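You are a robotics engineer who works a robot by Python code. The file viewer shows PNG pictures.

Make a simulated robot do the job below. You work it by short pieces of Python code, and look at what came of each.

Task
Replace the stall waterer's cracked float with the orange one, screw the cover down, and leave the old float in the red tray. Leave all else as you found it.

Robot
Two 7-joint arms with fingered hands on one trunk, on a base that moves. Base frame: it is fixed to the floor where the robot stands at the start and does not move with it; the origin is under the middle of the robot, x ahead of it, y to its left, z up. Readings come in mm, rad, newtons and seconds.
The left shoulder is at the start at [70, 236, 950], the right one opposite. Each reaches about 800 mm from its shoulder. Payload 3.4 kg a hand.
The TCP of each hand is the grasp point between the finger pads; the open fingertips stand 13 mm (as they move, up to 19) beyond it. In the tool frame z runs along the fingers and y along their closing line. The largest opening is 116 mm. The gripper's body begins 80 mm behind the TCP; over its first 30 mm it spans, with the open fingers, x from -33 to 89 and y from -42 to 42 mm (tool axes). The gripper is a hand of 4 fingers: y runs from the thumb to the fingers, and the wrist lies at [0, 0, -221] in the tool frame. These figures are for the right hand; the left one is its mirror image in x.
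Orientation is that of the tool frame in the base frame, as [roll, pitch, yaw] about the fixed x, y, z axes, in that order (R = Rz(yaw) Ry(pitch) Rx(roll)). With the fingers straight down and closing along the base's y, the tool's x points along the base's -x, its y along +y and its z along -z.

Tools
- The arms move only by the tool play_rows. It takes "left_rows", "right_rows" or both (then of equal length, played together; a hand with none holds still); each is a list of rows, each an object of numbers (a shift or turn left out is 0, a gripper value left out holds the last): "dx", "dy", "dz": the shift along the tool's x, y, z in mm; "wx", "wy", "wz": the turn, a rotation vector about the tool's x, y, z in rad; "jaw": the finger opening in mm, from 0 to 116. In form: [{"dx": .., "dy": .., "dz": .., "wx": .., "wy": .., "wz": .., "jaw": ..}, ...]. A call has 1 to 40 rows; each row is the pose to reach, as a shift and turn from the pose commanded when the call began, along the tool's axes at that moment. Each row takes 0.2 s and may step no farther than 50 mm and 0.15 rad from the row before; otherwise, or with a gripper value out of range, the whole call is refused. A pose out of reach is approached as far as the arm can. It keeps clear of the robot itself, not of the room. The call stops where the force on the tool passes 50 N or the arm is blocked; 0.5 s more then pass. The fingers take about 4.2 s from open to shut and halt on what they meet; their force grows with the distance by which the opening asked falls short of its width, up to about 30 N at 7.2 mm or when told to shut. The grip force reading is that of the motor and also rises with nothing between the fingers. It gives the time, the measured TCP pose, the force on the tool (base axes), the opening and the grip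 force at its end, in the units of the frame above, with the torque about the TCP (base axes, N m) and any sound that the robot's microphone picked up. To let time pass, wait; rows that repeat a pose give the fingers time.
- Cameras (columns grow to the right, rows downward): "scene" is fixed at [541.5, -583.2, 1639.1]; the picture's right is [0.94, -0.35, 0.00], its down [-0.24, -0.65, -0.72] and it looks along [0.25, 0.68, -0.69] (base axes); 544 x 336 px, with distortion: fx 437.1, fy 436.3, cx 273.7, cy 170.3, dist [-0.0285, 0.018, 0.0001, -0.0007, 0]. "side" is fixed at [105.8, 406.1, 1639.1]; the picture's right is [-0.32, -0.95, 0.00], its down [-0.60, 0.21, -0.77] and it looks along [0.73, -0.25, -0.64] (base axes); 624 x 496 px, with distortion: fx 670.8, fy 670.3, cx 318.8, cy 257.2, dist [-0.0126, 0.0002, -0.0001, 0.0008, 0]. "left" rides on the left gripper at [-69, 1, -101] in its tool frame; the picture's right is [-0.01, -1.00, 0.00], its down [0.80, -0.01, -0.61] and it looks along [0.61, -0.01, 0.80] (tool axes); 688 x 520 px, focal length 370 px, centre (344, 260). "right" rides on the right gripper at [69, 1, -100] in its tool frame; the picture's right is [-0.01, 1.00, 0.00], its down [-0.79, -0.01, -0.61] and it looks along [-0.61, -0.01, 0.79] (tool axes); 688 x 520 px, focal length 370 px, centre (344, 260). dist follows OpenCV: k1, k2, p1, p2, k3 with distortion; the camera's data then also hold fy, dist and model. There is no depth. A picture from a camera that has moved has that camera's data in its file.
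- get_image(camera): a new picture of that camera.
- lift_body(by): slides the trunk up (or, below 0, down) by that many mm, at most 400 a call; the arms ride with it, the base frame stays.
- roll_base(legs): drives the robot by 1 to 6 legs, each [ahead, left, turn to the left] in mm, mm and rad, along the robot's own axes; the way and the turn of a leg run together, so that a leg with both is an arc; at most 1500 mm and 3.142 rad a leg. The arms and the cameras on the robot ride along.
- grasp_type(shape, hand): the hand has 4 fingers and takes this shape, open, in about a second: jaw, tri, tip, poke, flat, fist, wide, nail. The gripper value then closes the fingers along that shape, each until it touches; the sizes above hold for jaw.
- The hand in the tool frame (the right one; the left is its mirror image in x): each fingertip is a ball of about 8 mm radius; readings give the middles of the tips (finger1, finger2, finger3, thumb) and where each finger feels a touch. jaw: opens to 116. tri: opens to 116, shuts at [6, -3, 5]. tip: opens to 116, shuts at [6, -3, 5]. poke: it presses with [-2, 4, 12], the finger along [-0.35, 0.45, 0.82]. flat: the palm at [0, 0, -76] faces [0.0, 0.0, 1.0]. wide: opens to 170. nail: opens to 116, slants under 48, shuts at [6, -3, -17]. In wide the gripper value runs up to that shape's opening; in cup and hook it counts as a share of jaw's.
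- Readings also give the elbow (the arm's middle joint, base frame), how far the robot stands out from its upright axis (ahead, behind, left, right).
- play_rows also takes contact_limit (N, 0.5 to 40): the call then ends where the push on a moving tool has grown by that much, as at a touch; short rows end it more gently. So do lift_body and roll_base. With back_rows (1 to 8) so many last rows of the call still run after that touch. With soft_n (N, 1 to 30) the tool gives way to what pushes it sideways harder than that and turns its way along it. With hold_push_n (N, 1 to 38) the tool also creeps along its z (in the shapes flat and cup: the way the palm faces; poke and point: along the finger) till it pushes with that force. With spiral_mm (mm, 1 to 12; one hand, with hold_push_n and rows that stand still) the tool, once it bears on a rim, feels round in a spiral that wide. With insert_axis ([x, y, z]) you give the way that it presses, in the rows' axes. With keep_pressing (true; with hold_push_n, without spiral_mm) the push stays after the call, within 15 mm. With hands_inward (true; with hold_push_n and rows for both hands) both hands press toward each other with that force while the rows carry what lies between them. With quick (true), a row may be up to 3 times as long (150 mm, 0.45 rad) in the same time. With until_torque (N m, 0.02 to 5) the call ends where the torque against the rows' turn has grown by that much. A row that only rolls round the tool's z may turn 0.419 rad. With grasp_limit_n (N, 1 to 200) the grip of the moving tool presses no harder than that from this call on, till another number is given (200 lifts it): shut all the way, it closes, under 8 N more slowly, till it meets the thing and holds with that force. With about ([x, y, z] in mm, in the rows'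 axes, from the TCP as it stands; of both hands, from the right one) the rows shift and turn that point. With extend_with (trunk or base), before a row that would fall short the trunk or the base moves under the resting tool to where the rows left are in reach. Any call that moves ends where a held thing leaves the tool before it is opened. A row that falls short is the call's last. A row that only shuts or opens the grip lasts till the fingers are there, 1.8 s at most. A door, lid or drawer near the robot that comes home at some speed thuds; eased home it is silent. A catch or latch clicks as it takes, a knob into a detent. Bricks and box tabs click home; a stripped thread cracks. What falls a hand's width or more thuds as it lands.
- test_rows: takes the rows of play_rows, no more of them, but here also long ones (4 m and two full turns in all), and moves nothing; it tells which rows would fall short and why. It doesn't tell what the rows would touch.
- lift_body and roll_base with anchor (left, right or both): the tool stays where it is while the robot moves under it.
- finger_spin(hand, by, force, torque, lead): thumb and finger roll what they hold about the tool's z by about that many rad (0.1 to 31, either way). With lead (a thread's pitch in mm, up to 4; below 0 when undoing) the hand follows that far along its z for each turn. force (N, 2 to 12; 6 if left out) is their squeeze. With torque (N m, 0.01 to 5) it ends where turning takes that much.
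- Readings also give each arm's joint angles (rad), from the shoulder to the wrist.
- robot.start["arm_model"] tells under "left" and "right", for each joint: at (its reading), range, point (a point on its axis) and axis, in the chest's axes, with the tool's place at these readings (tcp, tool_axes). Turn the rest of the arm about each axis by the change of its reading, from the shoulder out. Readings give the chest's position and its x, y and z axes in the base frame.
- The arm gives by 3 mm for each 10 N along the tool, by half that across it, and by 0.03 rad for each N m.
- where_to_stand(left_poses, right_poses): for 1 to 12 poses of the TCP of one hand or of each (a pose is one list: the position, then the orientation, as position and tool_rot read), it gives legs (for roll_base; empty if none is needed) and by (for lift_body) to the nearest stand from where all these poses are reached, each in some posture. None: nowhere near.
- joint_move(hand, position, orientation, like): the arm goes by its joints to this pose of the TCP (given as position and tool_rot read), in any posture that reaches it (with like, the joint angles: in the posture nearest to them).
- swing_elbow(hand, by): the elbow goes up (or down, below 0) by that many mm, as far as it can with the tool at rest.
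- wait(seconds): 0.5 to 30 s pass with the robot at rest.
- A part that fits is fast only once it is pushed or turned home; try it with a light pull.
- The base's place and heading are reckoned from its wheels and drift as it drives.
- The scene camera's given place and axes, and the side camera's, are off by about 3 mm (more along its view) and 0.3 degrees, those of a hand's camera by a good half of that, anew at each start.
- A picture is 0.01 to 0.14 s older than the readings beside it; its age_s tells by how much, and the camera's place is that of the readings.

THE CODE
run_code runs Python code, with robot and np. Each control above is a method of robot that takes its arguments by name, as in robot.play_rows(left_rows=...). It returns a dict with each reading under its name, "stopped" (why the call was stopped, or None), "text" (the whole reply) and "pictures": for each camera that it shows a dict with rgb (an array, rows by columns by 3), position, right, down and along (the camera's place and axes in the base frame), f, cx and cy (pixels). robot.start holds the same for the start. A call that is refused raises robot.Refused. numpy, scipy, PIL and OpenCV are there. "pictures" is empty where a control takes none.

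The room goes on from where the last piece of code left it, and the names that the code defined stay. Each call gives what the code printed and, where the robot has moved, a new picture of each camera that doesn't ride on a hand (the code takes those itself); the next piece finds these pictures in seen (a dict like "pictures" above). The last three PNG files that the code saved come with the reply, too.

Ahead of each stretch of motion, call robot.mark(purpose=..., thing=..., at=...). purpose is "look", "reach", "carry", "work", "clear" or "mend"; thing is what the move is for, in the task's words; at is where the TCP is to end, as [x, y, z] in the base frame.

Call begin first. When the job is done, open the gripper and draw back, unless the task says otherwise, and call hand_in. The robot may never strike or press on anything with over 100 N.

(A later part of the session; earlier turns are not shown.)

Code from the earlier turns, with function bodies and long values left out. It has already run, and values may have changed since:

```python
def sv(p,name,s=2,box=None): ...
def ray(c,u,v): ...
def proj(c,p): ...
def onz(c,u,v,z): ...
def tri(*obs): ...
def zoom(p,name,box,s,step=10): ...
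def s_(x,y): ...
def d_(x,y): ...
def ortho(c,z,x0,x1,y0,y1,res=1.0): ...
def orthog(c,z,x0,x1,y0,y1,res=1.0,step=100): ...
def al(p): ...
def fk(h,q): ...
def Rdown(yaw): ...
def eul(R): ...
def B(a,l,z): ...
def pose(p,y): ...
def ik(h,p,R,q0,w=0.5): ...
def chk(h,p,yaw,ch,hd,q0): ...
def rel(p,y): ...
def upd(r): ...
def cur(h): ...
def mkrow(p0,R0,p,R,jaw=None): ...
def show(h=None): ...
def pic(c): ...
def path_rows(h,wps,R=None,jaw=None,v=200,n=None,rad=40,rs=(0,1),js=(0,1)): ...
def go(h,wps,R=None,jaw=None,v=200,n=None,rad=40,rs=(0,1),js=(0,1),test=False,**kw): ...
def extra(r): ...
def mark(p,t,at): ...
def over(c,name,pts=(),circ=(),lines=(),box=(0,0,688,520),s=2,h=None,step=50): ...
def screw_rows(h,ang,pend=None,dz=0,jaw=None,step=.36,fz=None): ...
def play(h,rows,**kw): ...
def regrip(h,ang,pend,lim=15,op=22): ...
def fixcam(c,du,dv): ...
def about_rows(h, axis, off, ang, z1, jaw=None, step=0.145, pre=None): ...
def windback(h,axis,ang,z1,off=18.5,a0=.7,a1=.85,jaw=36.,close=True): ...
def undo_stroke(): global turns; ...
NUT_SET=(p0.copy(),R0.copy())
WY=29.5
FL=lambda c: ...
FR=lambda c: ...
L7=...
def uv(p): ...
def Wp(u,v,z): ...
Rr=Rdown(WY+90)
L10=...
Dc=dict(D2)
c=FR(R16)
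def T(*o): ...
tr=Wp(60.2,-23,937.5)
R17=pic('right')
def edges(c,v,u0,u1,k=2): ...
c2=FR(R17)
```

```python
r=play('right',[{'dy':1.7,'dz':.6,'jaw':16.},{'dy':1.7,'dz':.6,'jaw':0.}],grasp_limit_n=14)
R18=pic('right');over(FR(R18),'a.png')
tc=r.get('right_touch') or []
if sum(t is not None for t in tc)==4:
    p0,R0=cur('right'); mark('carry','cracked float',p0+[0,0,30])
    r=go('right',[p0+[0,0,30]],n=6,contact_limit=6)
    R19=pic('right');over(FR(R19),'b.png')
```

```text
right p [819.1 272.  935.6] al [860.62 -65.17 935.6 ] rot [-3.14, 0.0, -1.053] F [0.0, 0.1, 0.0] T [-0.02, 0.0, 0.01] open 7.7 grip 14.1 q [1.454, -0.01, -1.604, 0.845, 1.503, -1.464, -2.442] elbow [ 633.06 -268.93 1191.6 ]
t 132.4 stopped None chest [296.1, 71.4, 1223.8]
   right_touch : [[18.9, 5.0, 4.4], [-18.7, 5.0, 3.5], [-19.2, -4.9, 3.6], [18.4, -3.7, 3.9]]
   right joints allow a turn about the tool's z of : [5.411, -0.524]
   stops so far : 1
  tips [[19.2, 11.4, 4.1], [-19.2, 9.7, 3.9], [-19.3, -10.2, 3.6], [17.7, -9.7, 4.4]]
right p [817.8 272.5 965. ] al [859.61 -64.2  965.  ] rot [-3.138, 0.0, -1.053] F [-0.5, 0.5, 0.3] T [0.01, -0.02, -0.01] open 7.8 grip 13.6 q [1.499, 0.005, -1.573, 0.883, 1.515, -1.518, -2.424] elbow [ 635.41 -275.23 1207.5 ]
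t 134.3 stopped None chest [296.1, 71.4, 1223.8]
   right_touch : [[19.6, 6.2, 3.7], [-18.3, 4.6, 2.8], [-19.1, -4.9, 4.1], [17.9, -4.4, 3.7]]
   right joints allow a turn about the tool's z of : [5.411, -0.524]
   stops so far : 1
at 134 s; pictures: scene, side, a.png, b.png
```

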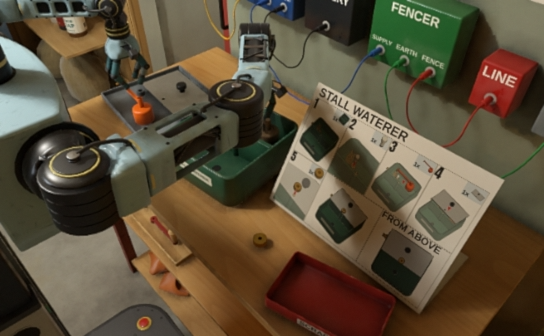

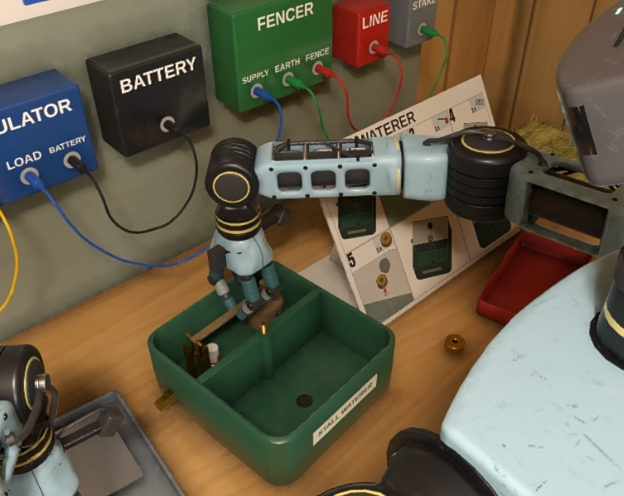

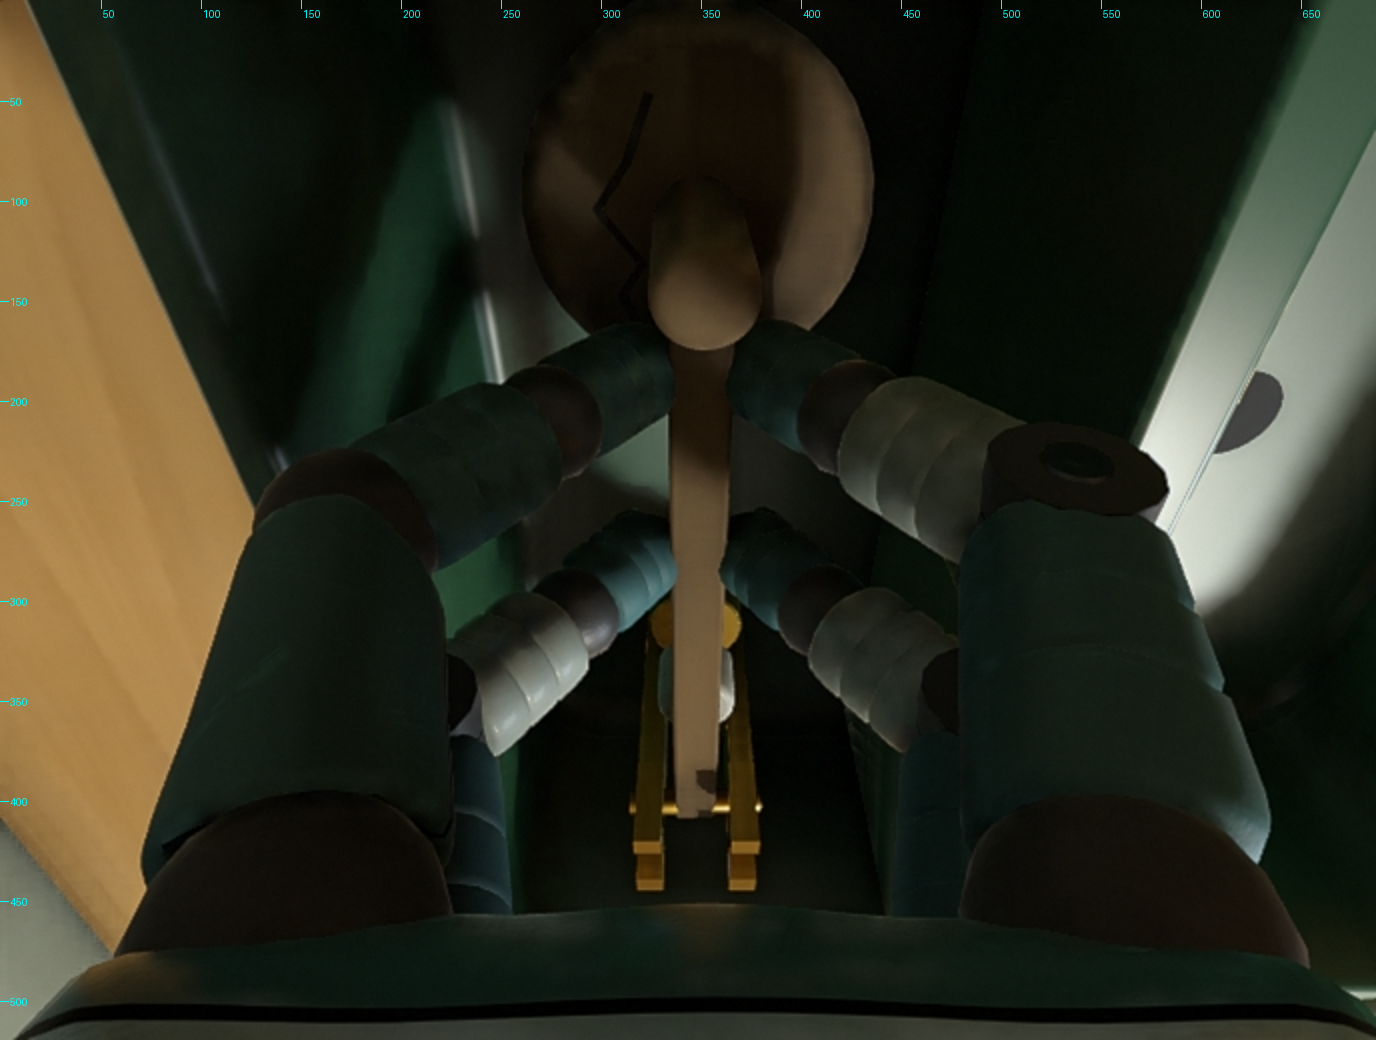

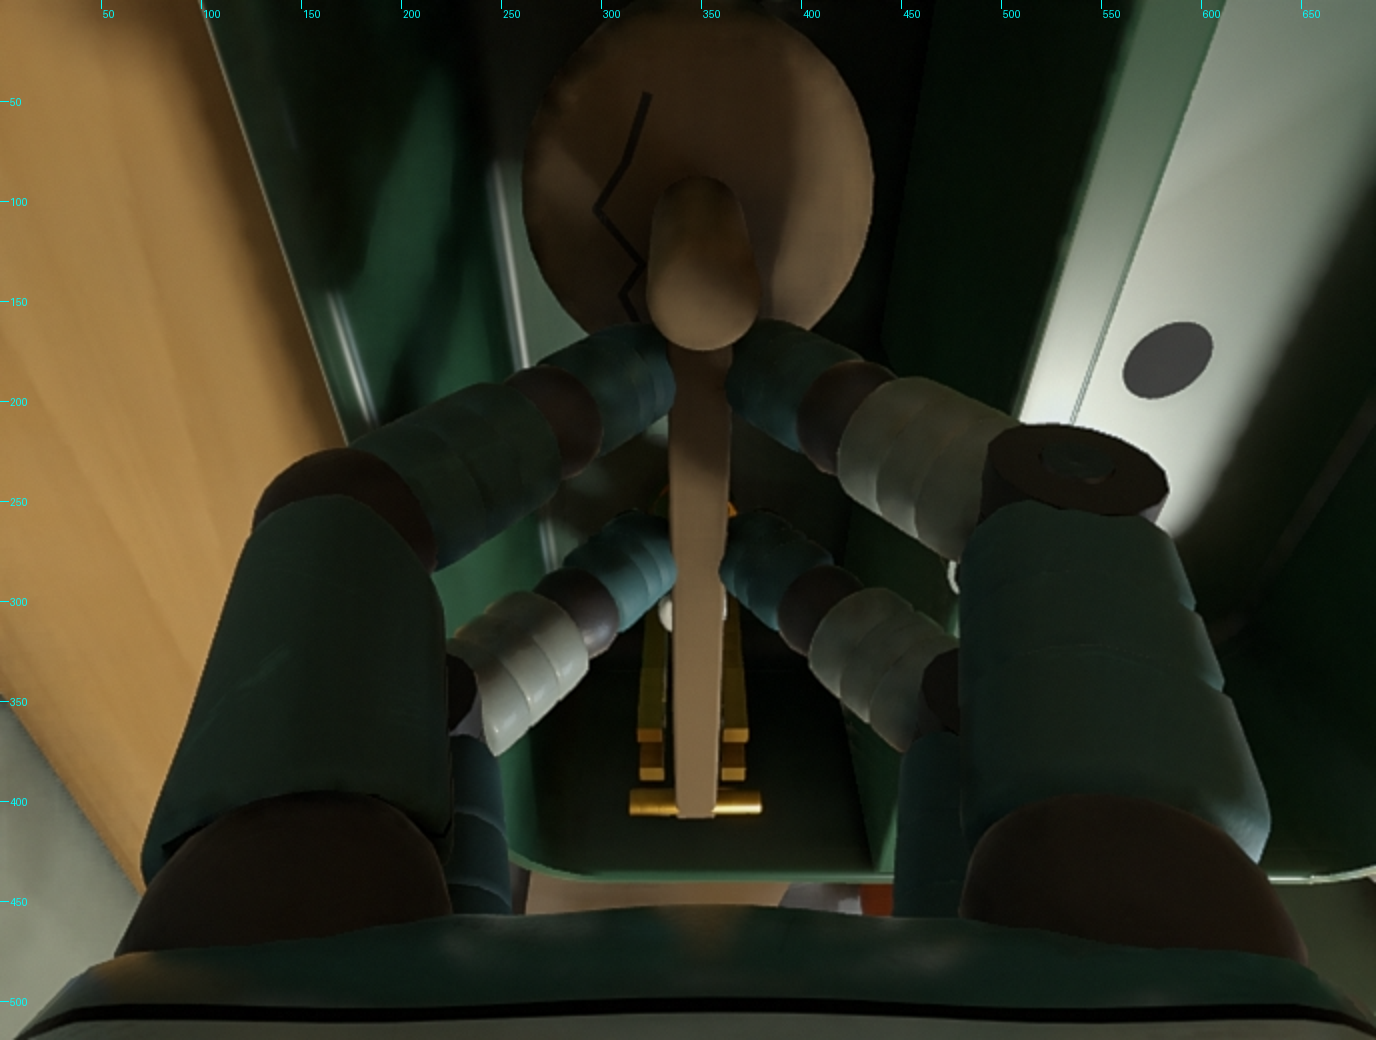

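```python
cl=FL(L10)
a1,a2=onz(cl,339.3,150,928.3),onz(cl,343.6,320,925); FD=(a2-a1)*[1,1,0];FD/=np.linalg.norm(FD);FY=np.degrees(np.arctan2(FD[1],FD[0]))
stem=onz(cl,337,98.5,943); tl=a1+FD*((stem-a1)@FD+37.5); tl[2]=930; Rl=Rdown(FY-180);print(FY,stem,tl,np.linalg.norm((a2-stem)[:2]))
RC=np.array([795,-220,0.]);p0,R0=cur('right')
for yy in (124,120,116,112):
    dd=np.array([np.cos(np.radians(yy)),np.sin(np.radians(yy)),0]); tr=RC-17.5*dd; tr[2]=950
    rr=path_rows('right',[[p0[0],p0[1],1072],B(700,-200,1072),[tr[0],tr[1],1030],tr],Rdown(yy),n=22,rad=35)
    t=robot.test_rows(right_rows=rr+[dict(rr[-1],dz=rr[-1]['dz']+25)])['text'];print(yy,t)
    if t.startswith('every'):break
rl=[{}]*14+path_rows('left',[tl+[0,0,20],tl],Rl,n=8)
rl=[x if x else {'dx':0.} for x in rl]
if t.startswith('every'):
    mark('carry','cracked float',[tr[0],tr[1],930])
    r=upd(robot.play_rows(left_rows=rl,right_rows=rr));show()
    R20,L11=pic('right'),pic('left');over(FR(R20),'a.png');over(FL(L11),'b.png',pts=[a2,stem])
```

```text
107.88018562491996 [548.97 510.39 943.  ] [537.26 546.02 930.  ] 132.93132667651184
124 right hand would fall short: row 18, 19, 20, 21, 22, 23 (row 18: joint 7 at its end (1 is at the shoulder); short by 33.0 mm and 0.0 rad; another posture of the arm reaches the last pose; with extend_with the robot looks for a place from which the rows are in reach)
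right fingertips at the last pose, as now bent (base frame): [[807.0, -256.0, 923.0], [787.0, -224.0, 923.0], [803.0, -213.0, 923.0], [824.0, -244.0, 923.0]]
120 right hand would fall short: row 18, 19, 20, 21, 22, 23 (row 18: joint 7 at its end (1 is at the shoulder); short by 11.0 mm and 0.0 rad; another posture of the arm reaches the last pose; with extend_with the robot looks for a place from which the rows are in reach)
right fingertips at the last pose, as now bent (base frame): [[805.0, -257.0, 923.0], [786.0, -224.0, 923.0], [804.0, -214.0, 923.0], [822.0, -246.0, 923.0]]
116 every row is in reach
right fingertips at the last pose, as now bent (base frame): [[802.0, -257.0, 923.0], [786.0, -223.0, 923.0], [804.0, -214.0, 923.0], [820.0, -247.0, 923.0]]
left p [537.2 545.8 930.5] al [706.21 296.21 930.5 ] rot [-3.137, -0.003, 1.884] F [-0.2, -0.4, -0.3] T [0.03, 0.02, 0.01] open 22.6 grip 0.0 q [1.206, 1.45, -1.417, 2.03, -1.703, 1.405, -2.597] elbow [ 447.46  448.03 1208.1 ]
right p [ 803.7 -236.3  951.5] al [ 650.25 -528.15  951.5 ] rot [3.14, -0.001, -1.119] F [-0.2, 0.0, -0.2] T [0.05, 0.02, 0.0] open 7.5 grip 14.4 q [1.319, 1.66, -1.492, 1.913, 1.532, -1.401, -2.981] elbow [ 351.92 -566.05 1226.4 ]
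t 140.0 stopped None chest [296.4, 69.2, 1223.4]
at 140 s; pictures: scene, side, a.png, b.png
```

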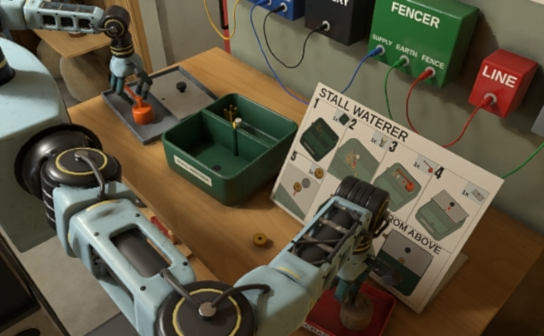

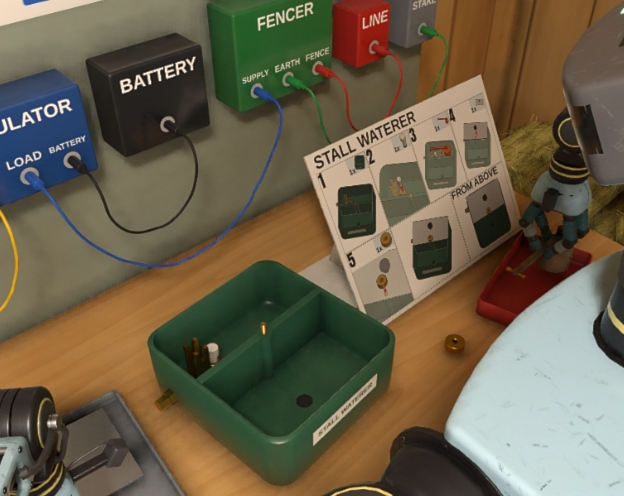

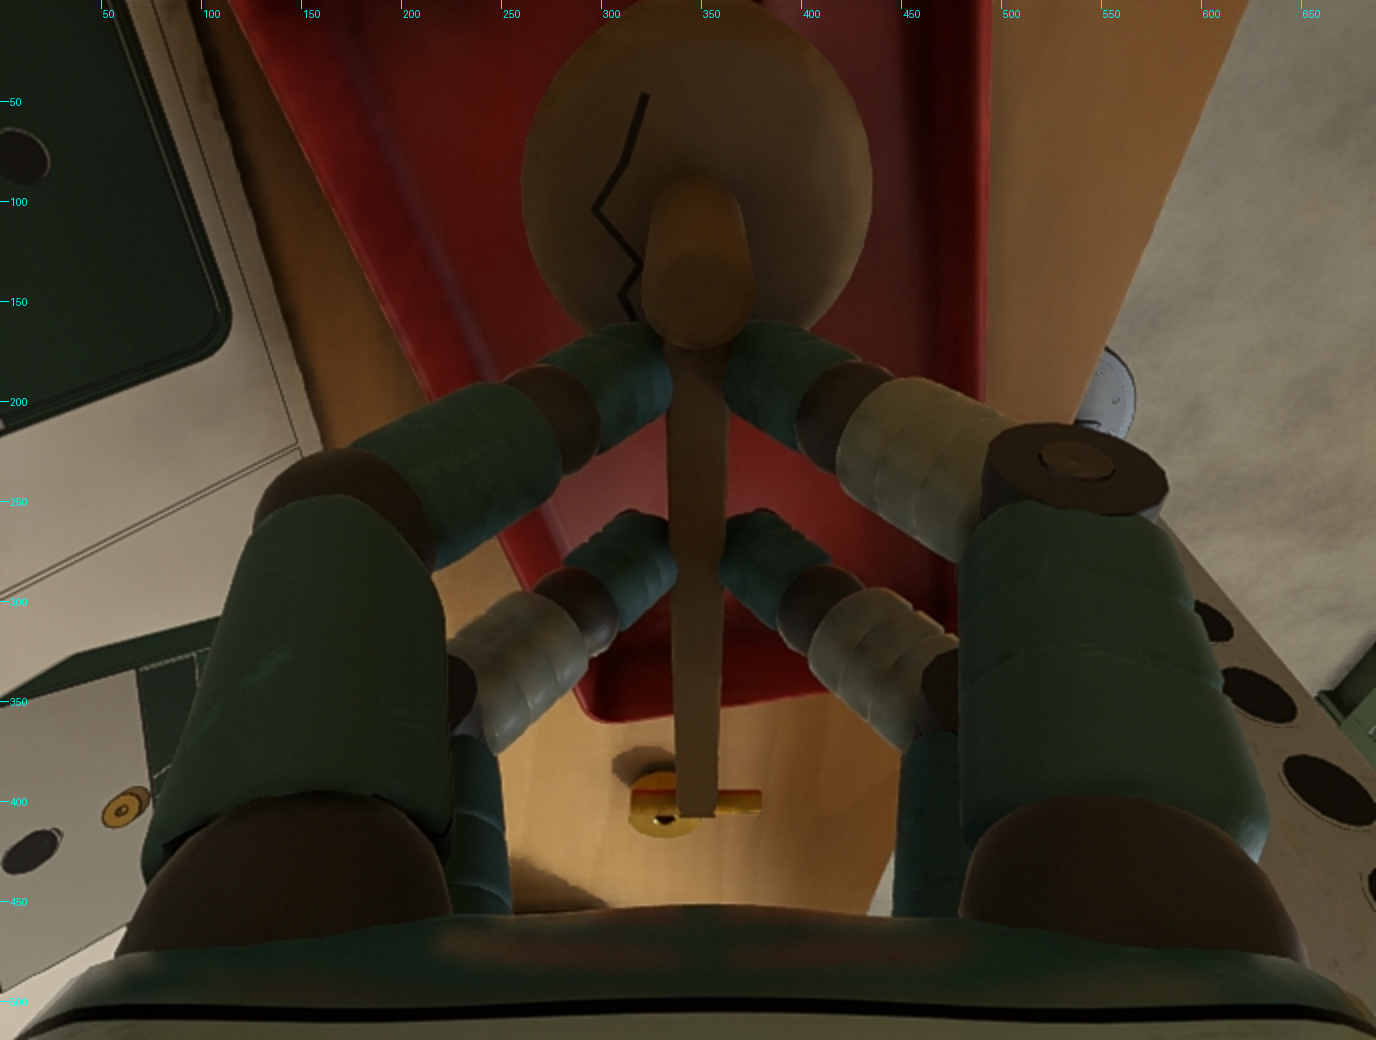

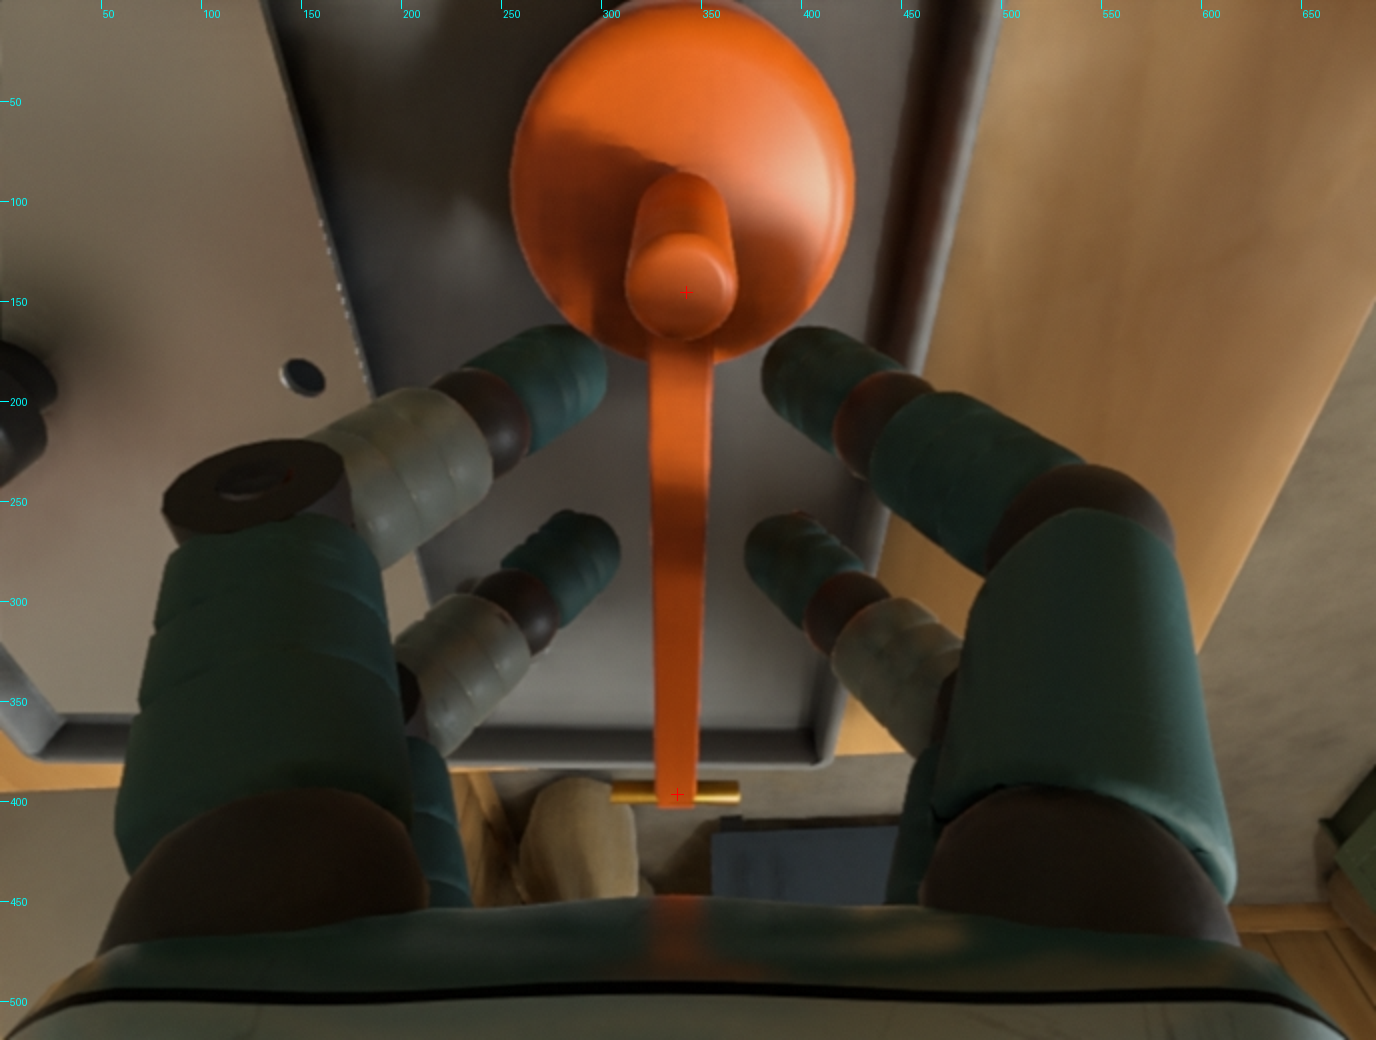

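```python
S3,D3=seen['scene'],seen['side']
p0,R0=cur('right')
r=go('right',[[p0[0],p0[1],921]],Rdown(115),n=9,contact_limit=2.5)
if r['stopped']:
    mark('clear','cracked float',[p0[0],p0[1],990])
    r=play('right',[{'jaw':26.}])
R21=pic('right');over(FR(R21),'a.png');zoom(D3,'b.png',(165,315,245,395),12,5)
```

```text
right p [ 804.1 -237.1  927.3] al [ 650.31 -529.04  927.3 ] rot [3.136, 0.001, -1.125] F [-0.4, 0.6, 0.3] T [0.02, 0.01, -0.01] open 7.6 grip 14.4 q [1.276, 1.641, -1.522, 1.892, 1.511, -1.335, -2.972] elbow [ 358.15 -561.51 1223.1 ]
t 142.3 stopped stopped in row 9 (right hand): the force on the tool changed by as much as was asked; the commanded pose now lies on the row's line, as far along as the tool got chest [296.4, 69.1, 1223.4]
   right_touch : [[18.7, 4.8, 3.3], [-19.6, 4.9, 3.4], [-18.6, -5.4, 4.2], [17.5, -5.3, 3.6]]
   right joints allow a turn about the tool's z of : [5.934, 0.0]
   stops so far : 1
   stopped in row 9 (right hand) : the force on the tool changed by as much as was asked; the commanded pose now lies on the row's line, as far along as the tool got
right p [ 804.  -235.4  926.5] al [ 650.88 -527.43  926.5 ] rot [3.135, 0.0, -1.133] F [-0.1, 0.3, 0.1] T [-0.01, 0.02, -0.01] open 27.6 grip 0.0 q [1.274, 1.639, -1.522, 1.89, 1.511, -1.333, -2.962] elbow [ 358.15 -561.51 1223.1 ]
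t 143.4 stopped None chest [296.3, 69.2, 1223.4]
   left_mean force : [0.08, 0.09, 0.04]
   right_mean force : [0.14, -0.09, 0.53]
   right joints allow a turn about the tool's z of : [5.934, 0.0]
   stops so far : 1
  tips [[19.2, 21.4, 4.4], [-18.6, 21.2, 3.7], [-19.2, -20.7, 3.6], [17.9, -20.5, 3.7]]
at 143 s; pictures: scene, side, a.png, b.png
```

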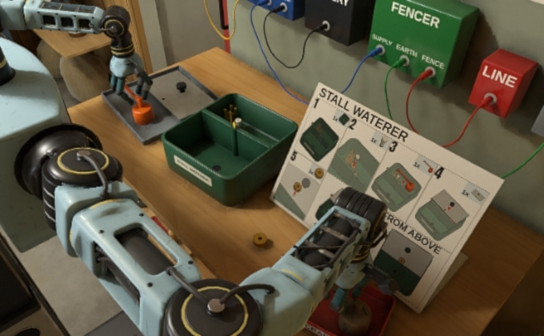

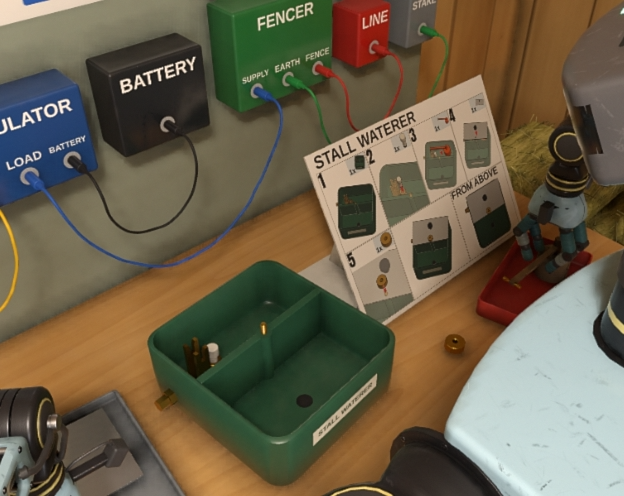

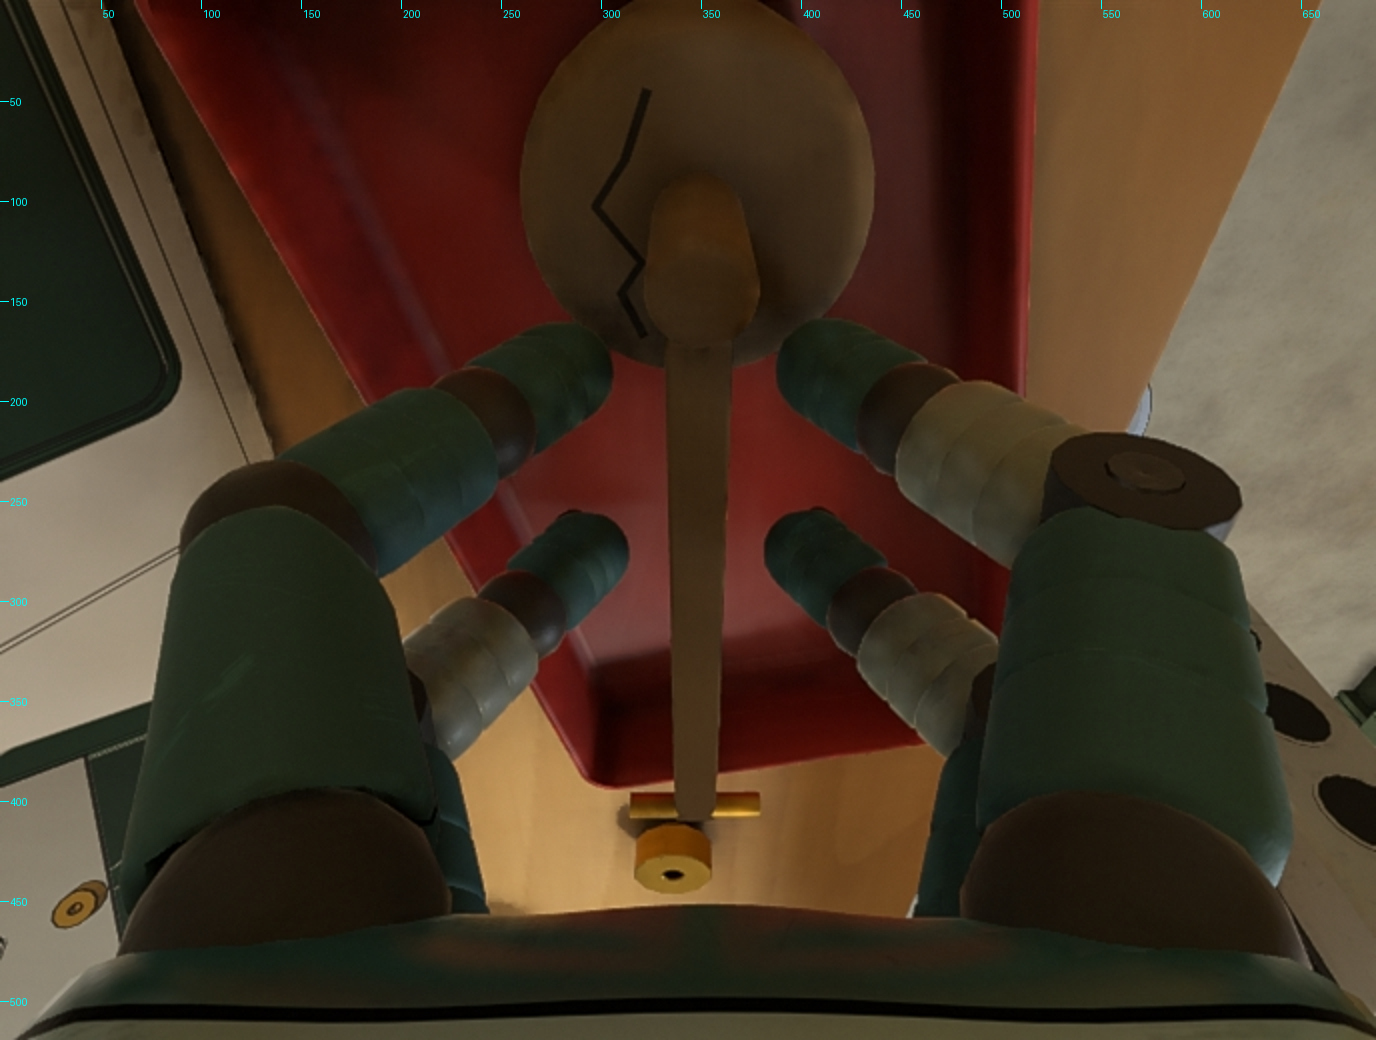

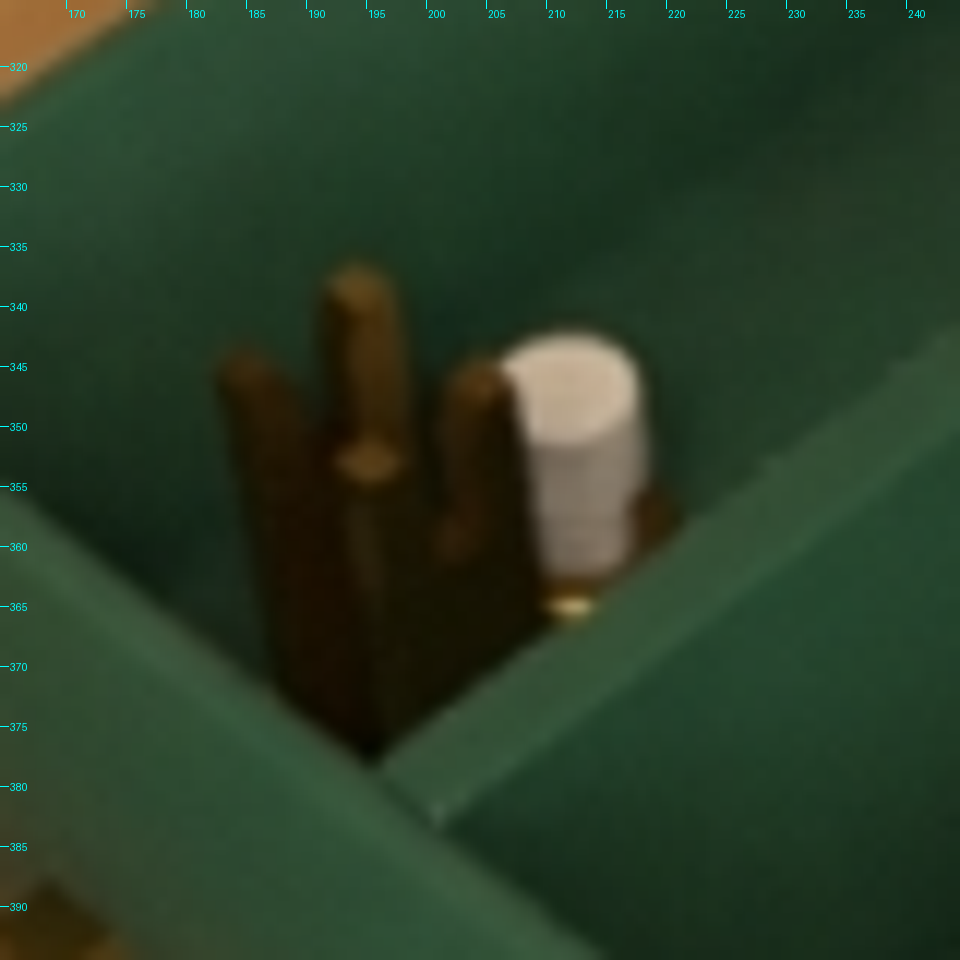

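```python
p0,R0=cur('right'); tr=NUT_SET[0]+[0,0,60]
rr=path_rows('right',[p0+[0,0,70],[tr[0],tr[1],992],tr],Rdown(112.7),jaw=42,n=12,rad=30,js=(.3,1))
rl=[{'dy':.5,'dz':1.0,'jaw':16.}]+[{'dy':.5,'dz':1.0,'jaw':0.}]*11
t=robot.test_rows(right_rows=rr)['text'];print(t)
if t.startswith('every'):
    mark('clear','cracked float',tr)
    r=upd(robot.play_rows(left_rows=rl,right_rows=rr,grasp_limit_n=15));show();extra(r)
    R22,L12=pic('right'),pic('left');over(FR(R22),'a.png');over(FL(L12),'b.png')
```

```text
every row is in reach
right fingertips at the last pose, as now bent (base frame): [[698.0, -38.0, 936.0], [683.0, -3.0, 936.0], [722.0, 13.0, 936.0], [736.0, -21.0, 936.0]]
left p [536.9 545.6 928.6] al [705.86 296.14 928.6 ] rot [-3.137, -0.003, 1.884] F [-0.6, 0.4, 0.0] T [0.02, -0.03, 0.01] open 8.4 grip 15.2 q [1.206, 1.447, -1.415, 2.032, -1.705, 1.407, -2.594] elbow [ 445.3   448.06 1205.6 ]
right p [710.3 -15.1 940.1] al [ 649.45 -288.04  940.1 ] rot [-3.137, -0.003, -1.17] F [-0.1, -0.3, 0.9] T [-0.02, 0.01, 0.02] open 42.7 grip 0.0 q [1.285, 1.185, -1.487, 2.279, 1.365, -1.501, -2.091] elbow [ 472.76 -535.52 1188.  ]
t 147.0 stopped None chest [296.2, 70.6, 1223.5]
   left_touch : [[-19.1, 4.2, 4.0], [18.7, 4.3, 4.4], [18.6, -4.8, 3.7], [-19.9, -5.6, 3.9]]
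   left joints allow a turn about the tool's z of : [0.349, -5.585]
   right joints allow a turn about the tool's z of : [5.061, -0.873]
   stops so far : 1
at 147 s; pictures: scene, side, a.png, b.png
```

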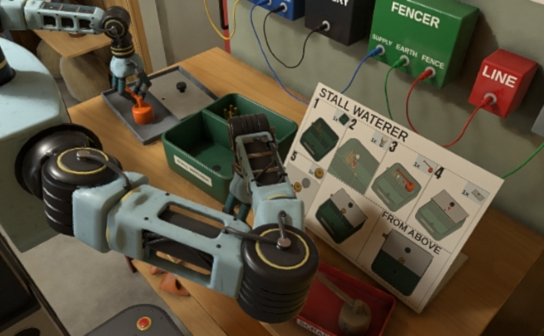

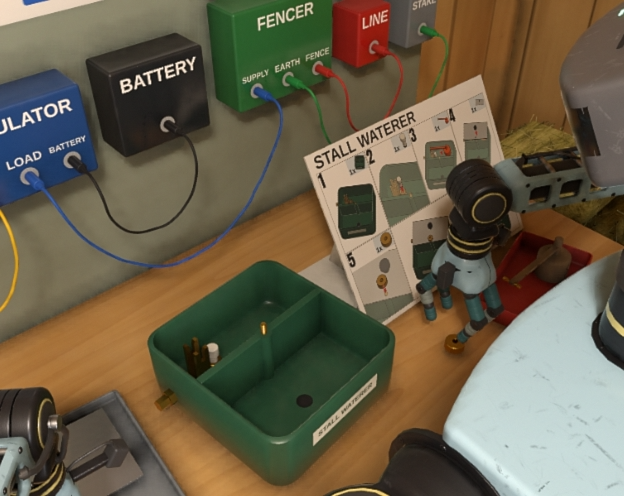

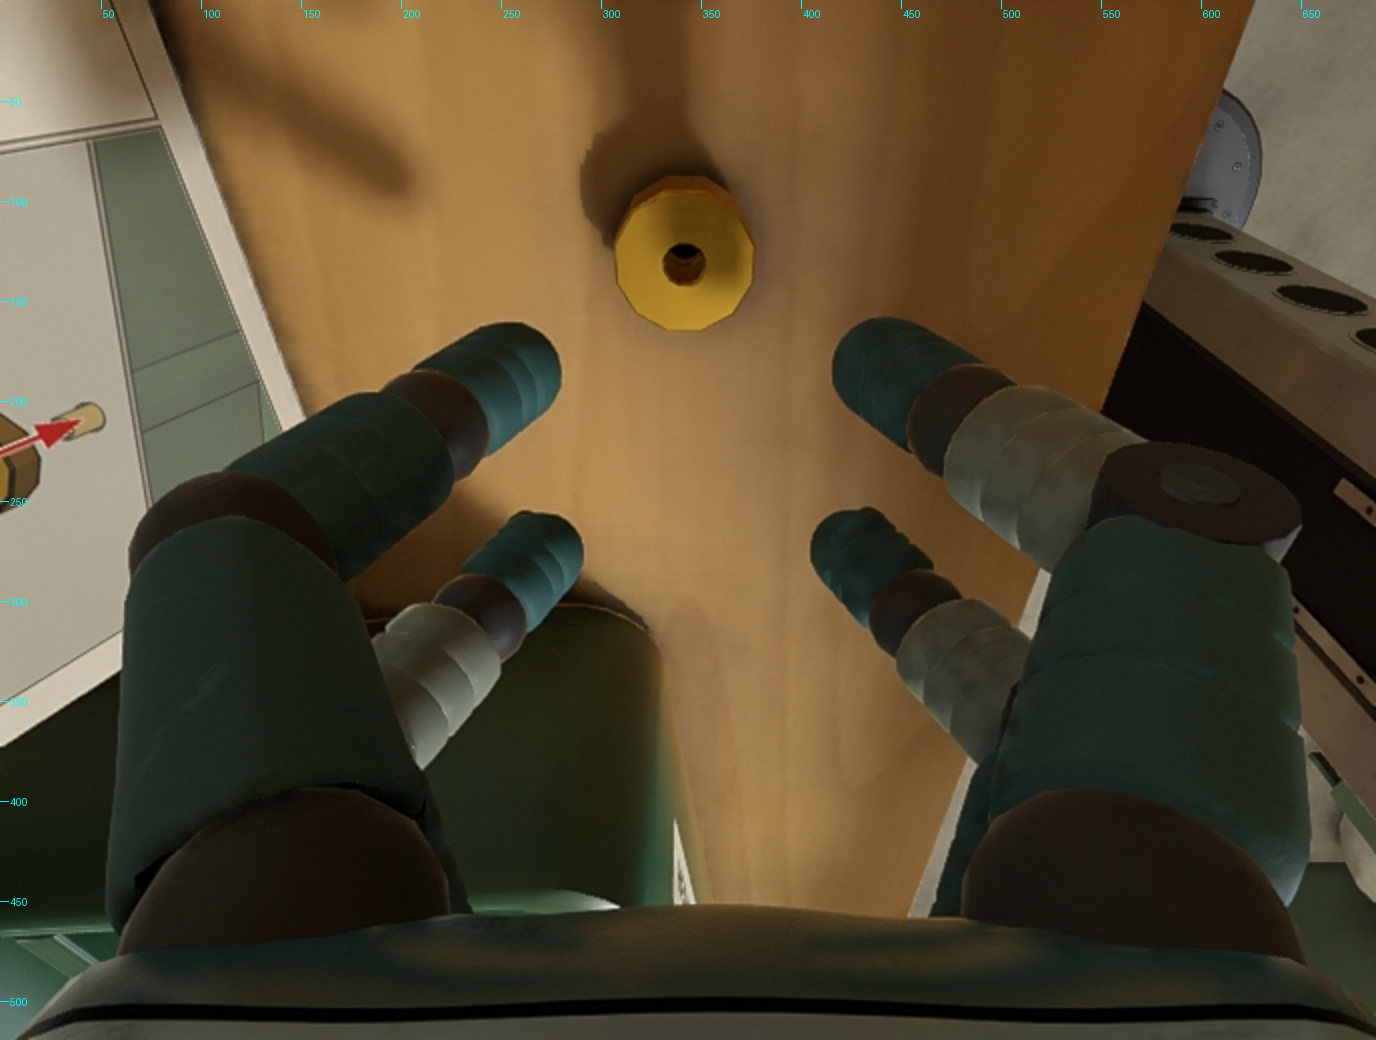

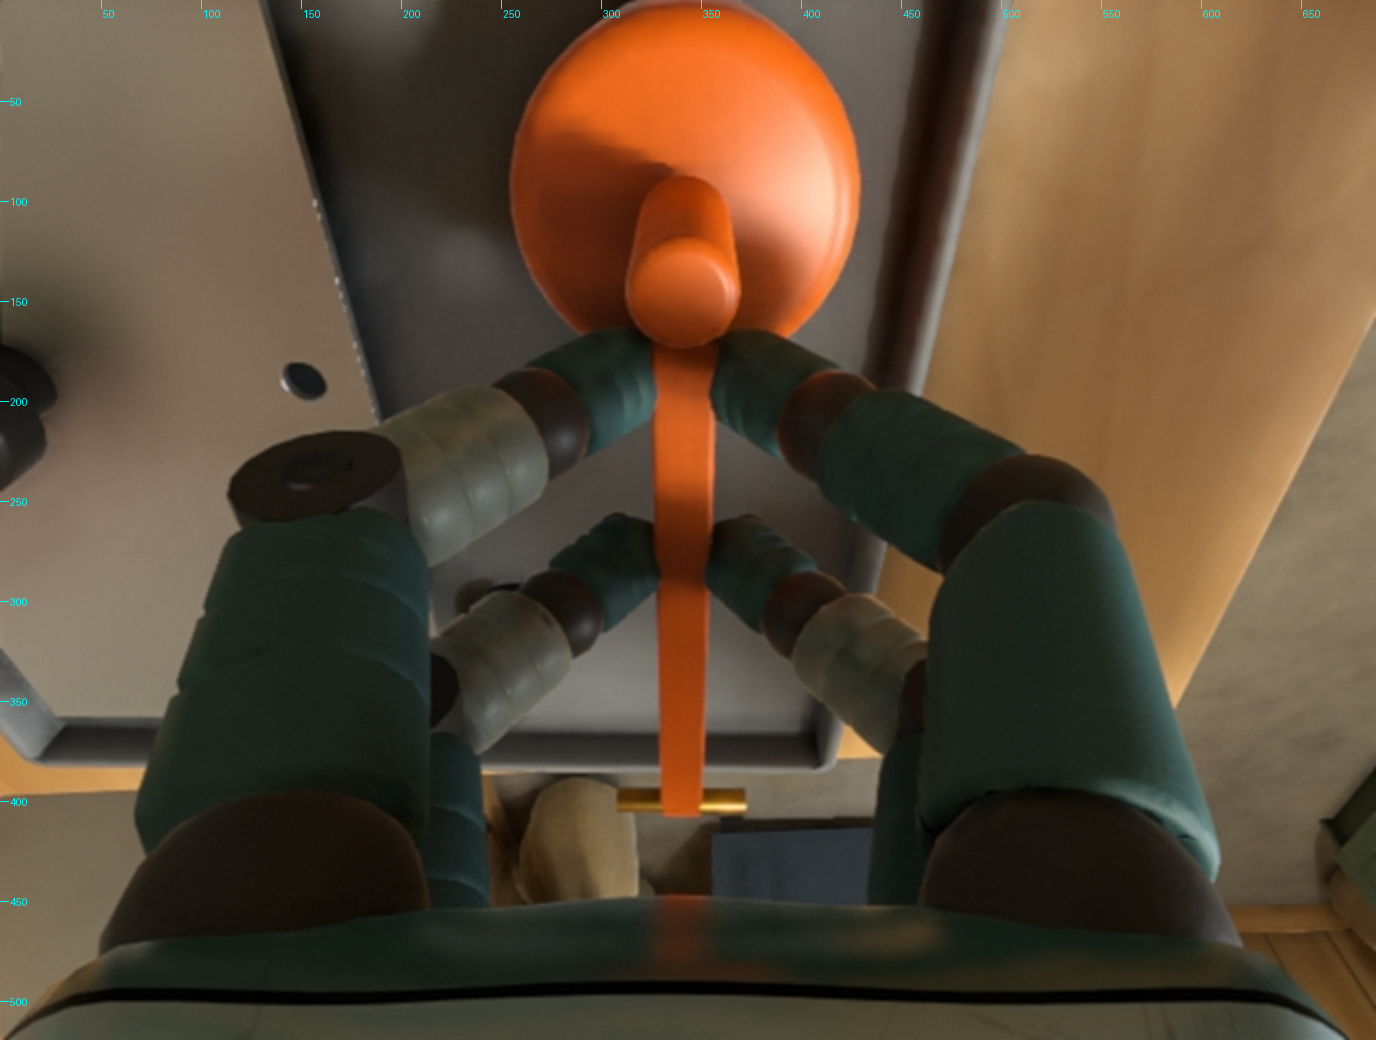

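```python
p0,R0=cur('left'); tl=Wp(60,-23,966); Rl=Rdown(WY-90)
wp=[[p0[0],p0[1],1055],[tl[0],tl[1],1055],tl]
t=robot.test_rows(left_rows=path_rows('left',wp+[Wp(60,-23,935)],Rl,n=20,rad=40))['text'];print(t)
if t.startswith('every'):
    mark('carry','orange float',Wp(60,-23,936))
    r=go('left',wp,Rl,n=20,rad=40)
    L13=pic('left');over(FL(L13),'a.png',pts=[Wp(a,b,948.5) for a in (50,71.8) for b in (65,82)])
    zoom(L13,'b.png',(295,345,390,420),12,10);zoom(R19,'c.png',(300,345,395,420),12,10)
```

```text
every row is in reach
left fingertips at the last pose, as now bent (base frame): [[838.0, 262.0, 932.0], [820.0, 295.0, 932.0], [802.0, 285.0, 932.0], [821.0, 252.0, 932.0]]
left p [821.8 274.1 968.5] al [863.92 -64.27 968.5 ] rot [3.14, 0.004, 2.083] F [0.0, 0.1, -0.9] T [0.02, 0.0, 0.03] open 8.5 grip 15.2 q [1.443, 0.054, -1.443, 0.932, -1.745, 1.583, -2.119] elbow [ 650.27  158.32 1191.5 ]
t 152.2 stopped None chest [297.0, 69.8, 1221.9]
   left_touch : [[-19.0, 5.1, 4.0], [19.1, 5.2, 2.8], [19.3, -4.9, 3.8], [-17.9, -4.3, 3.8]]
   left joints allow a turn about the tool's z of : [0.873, -5.236]
   stops so far : 1
at 152 s; pictures: scene, side, a.png, b.png, c.png
```

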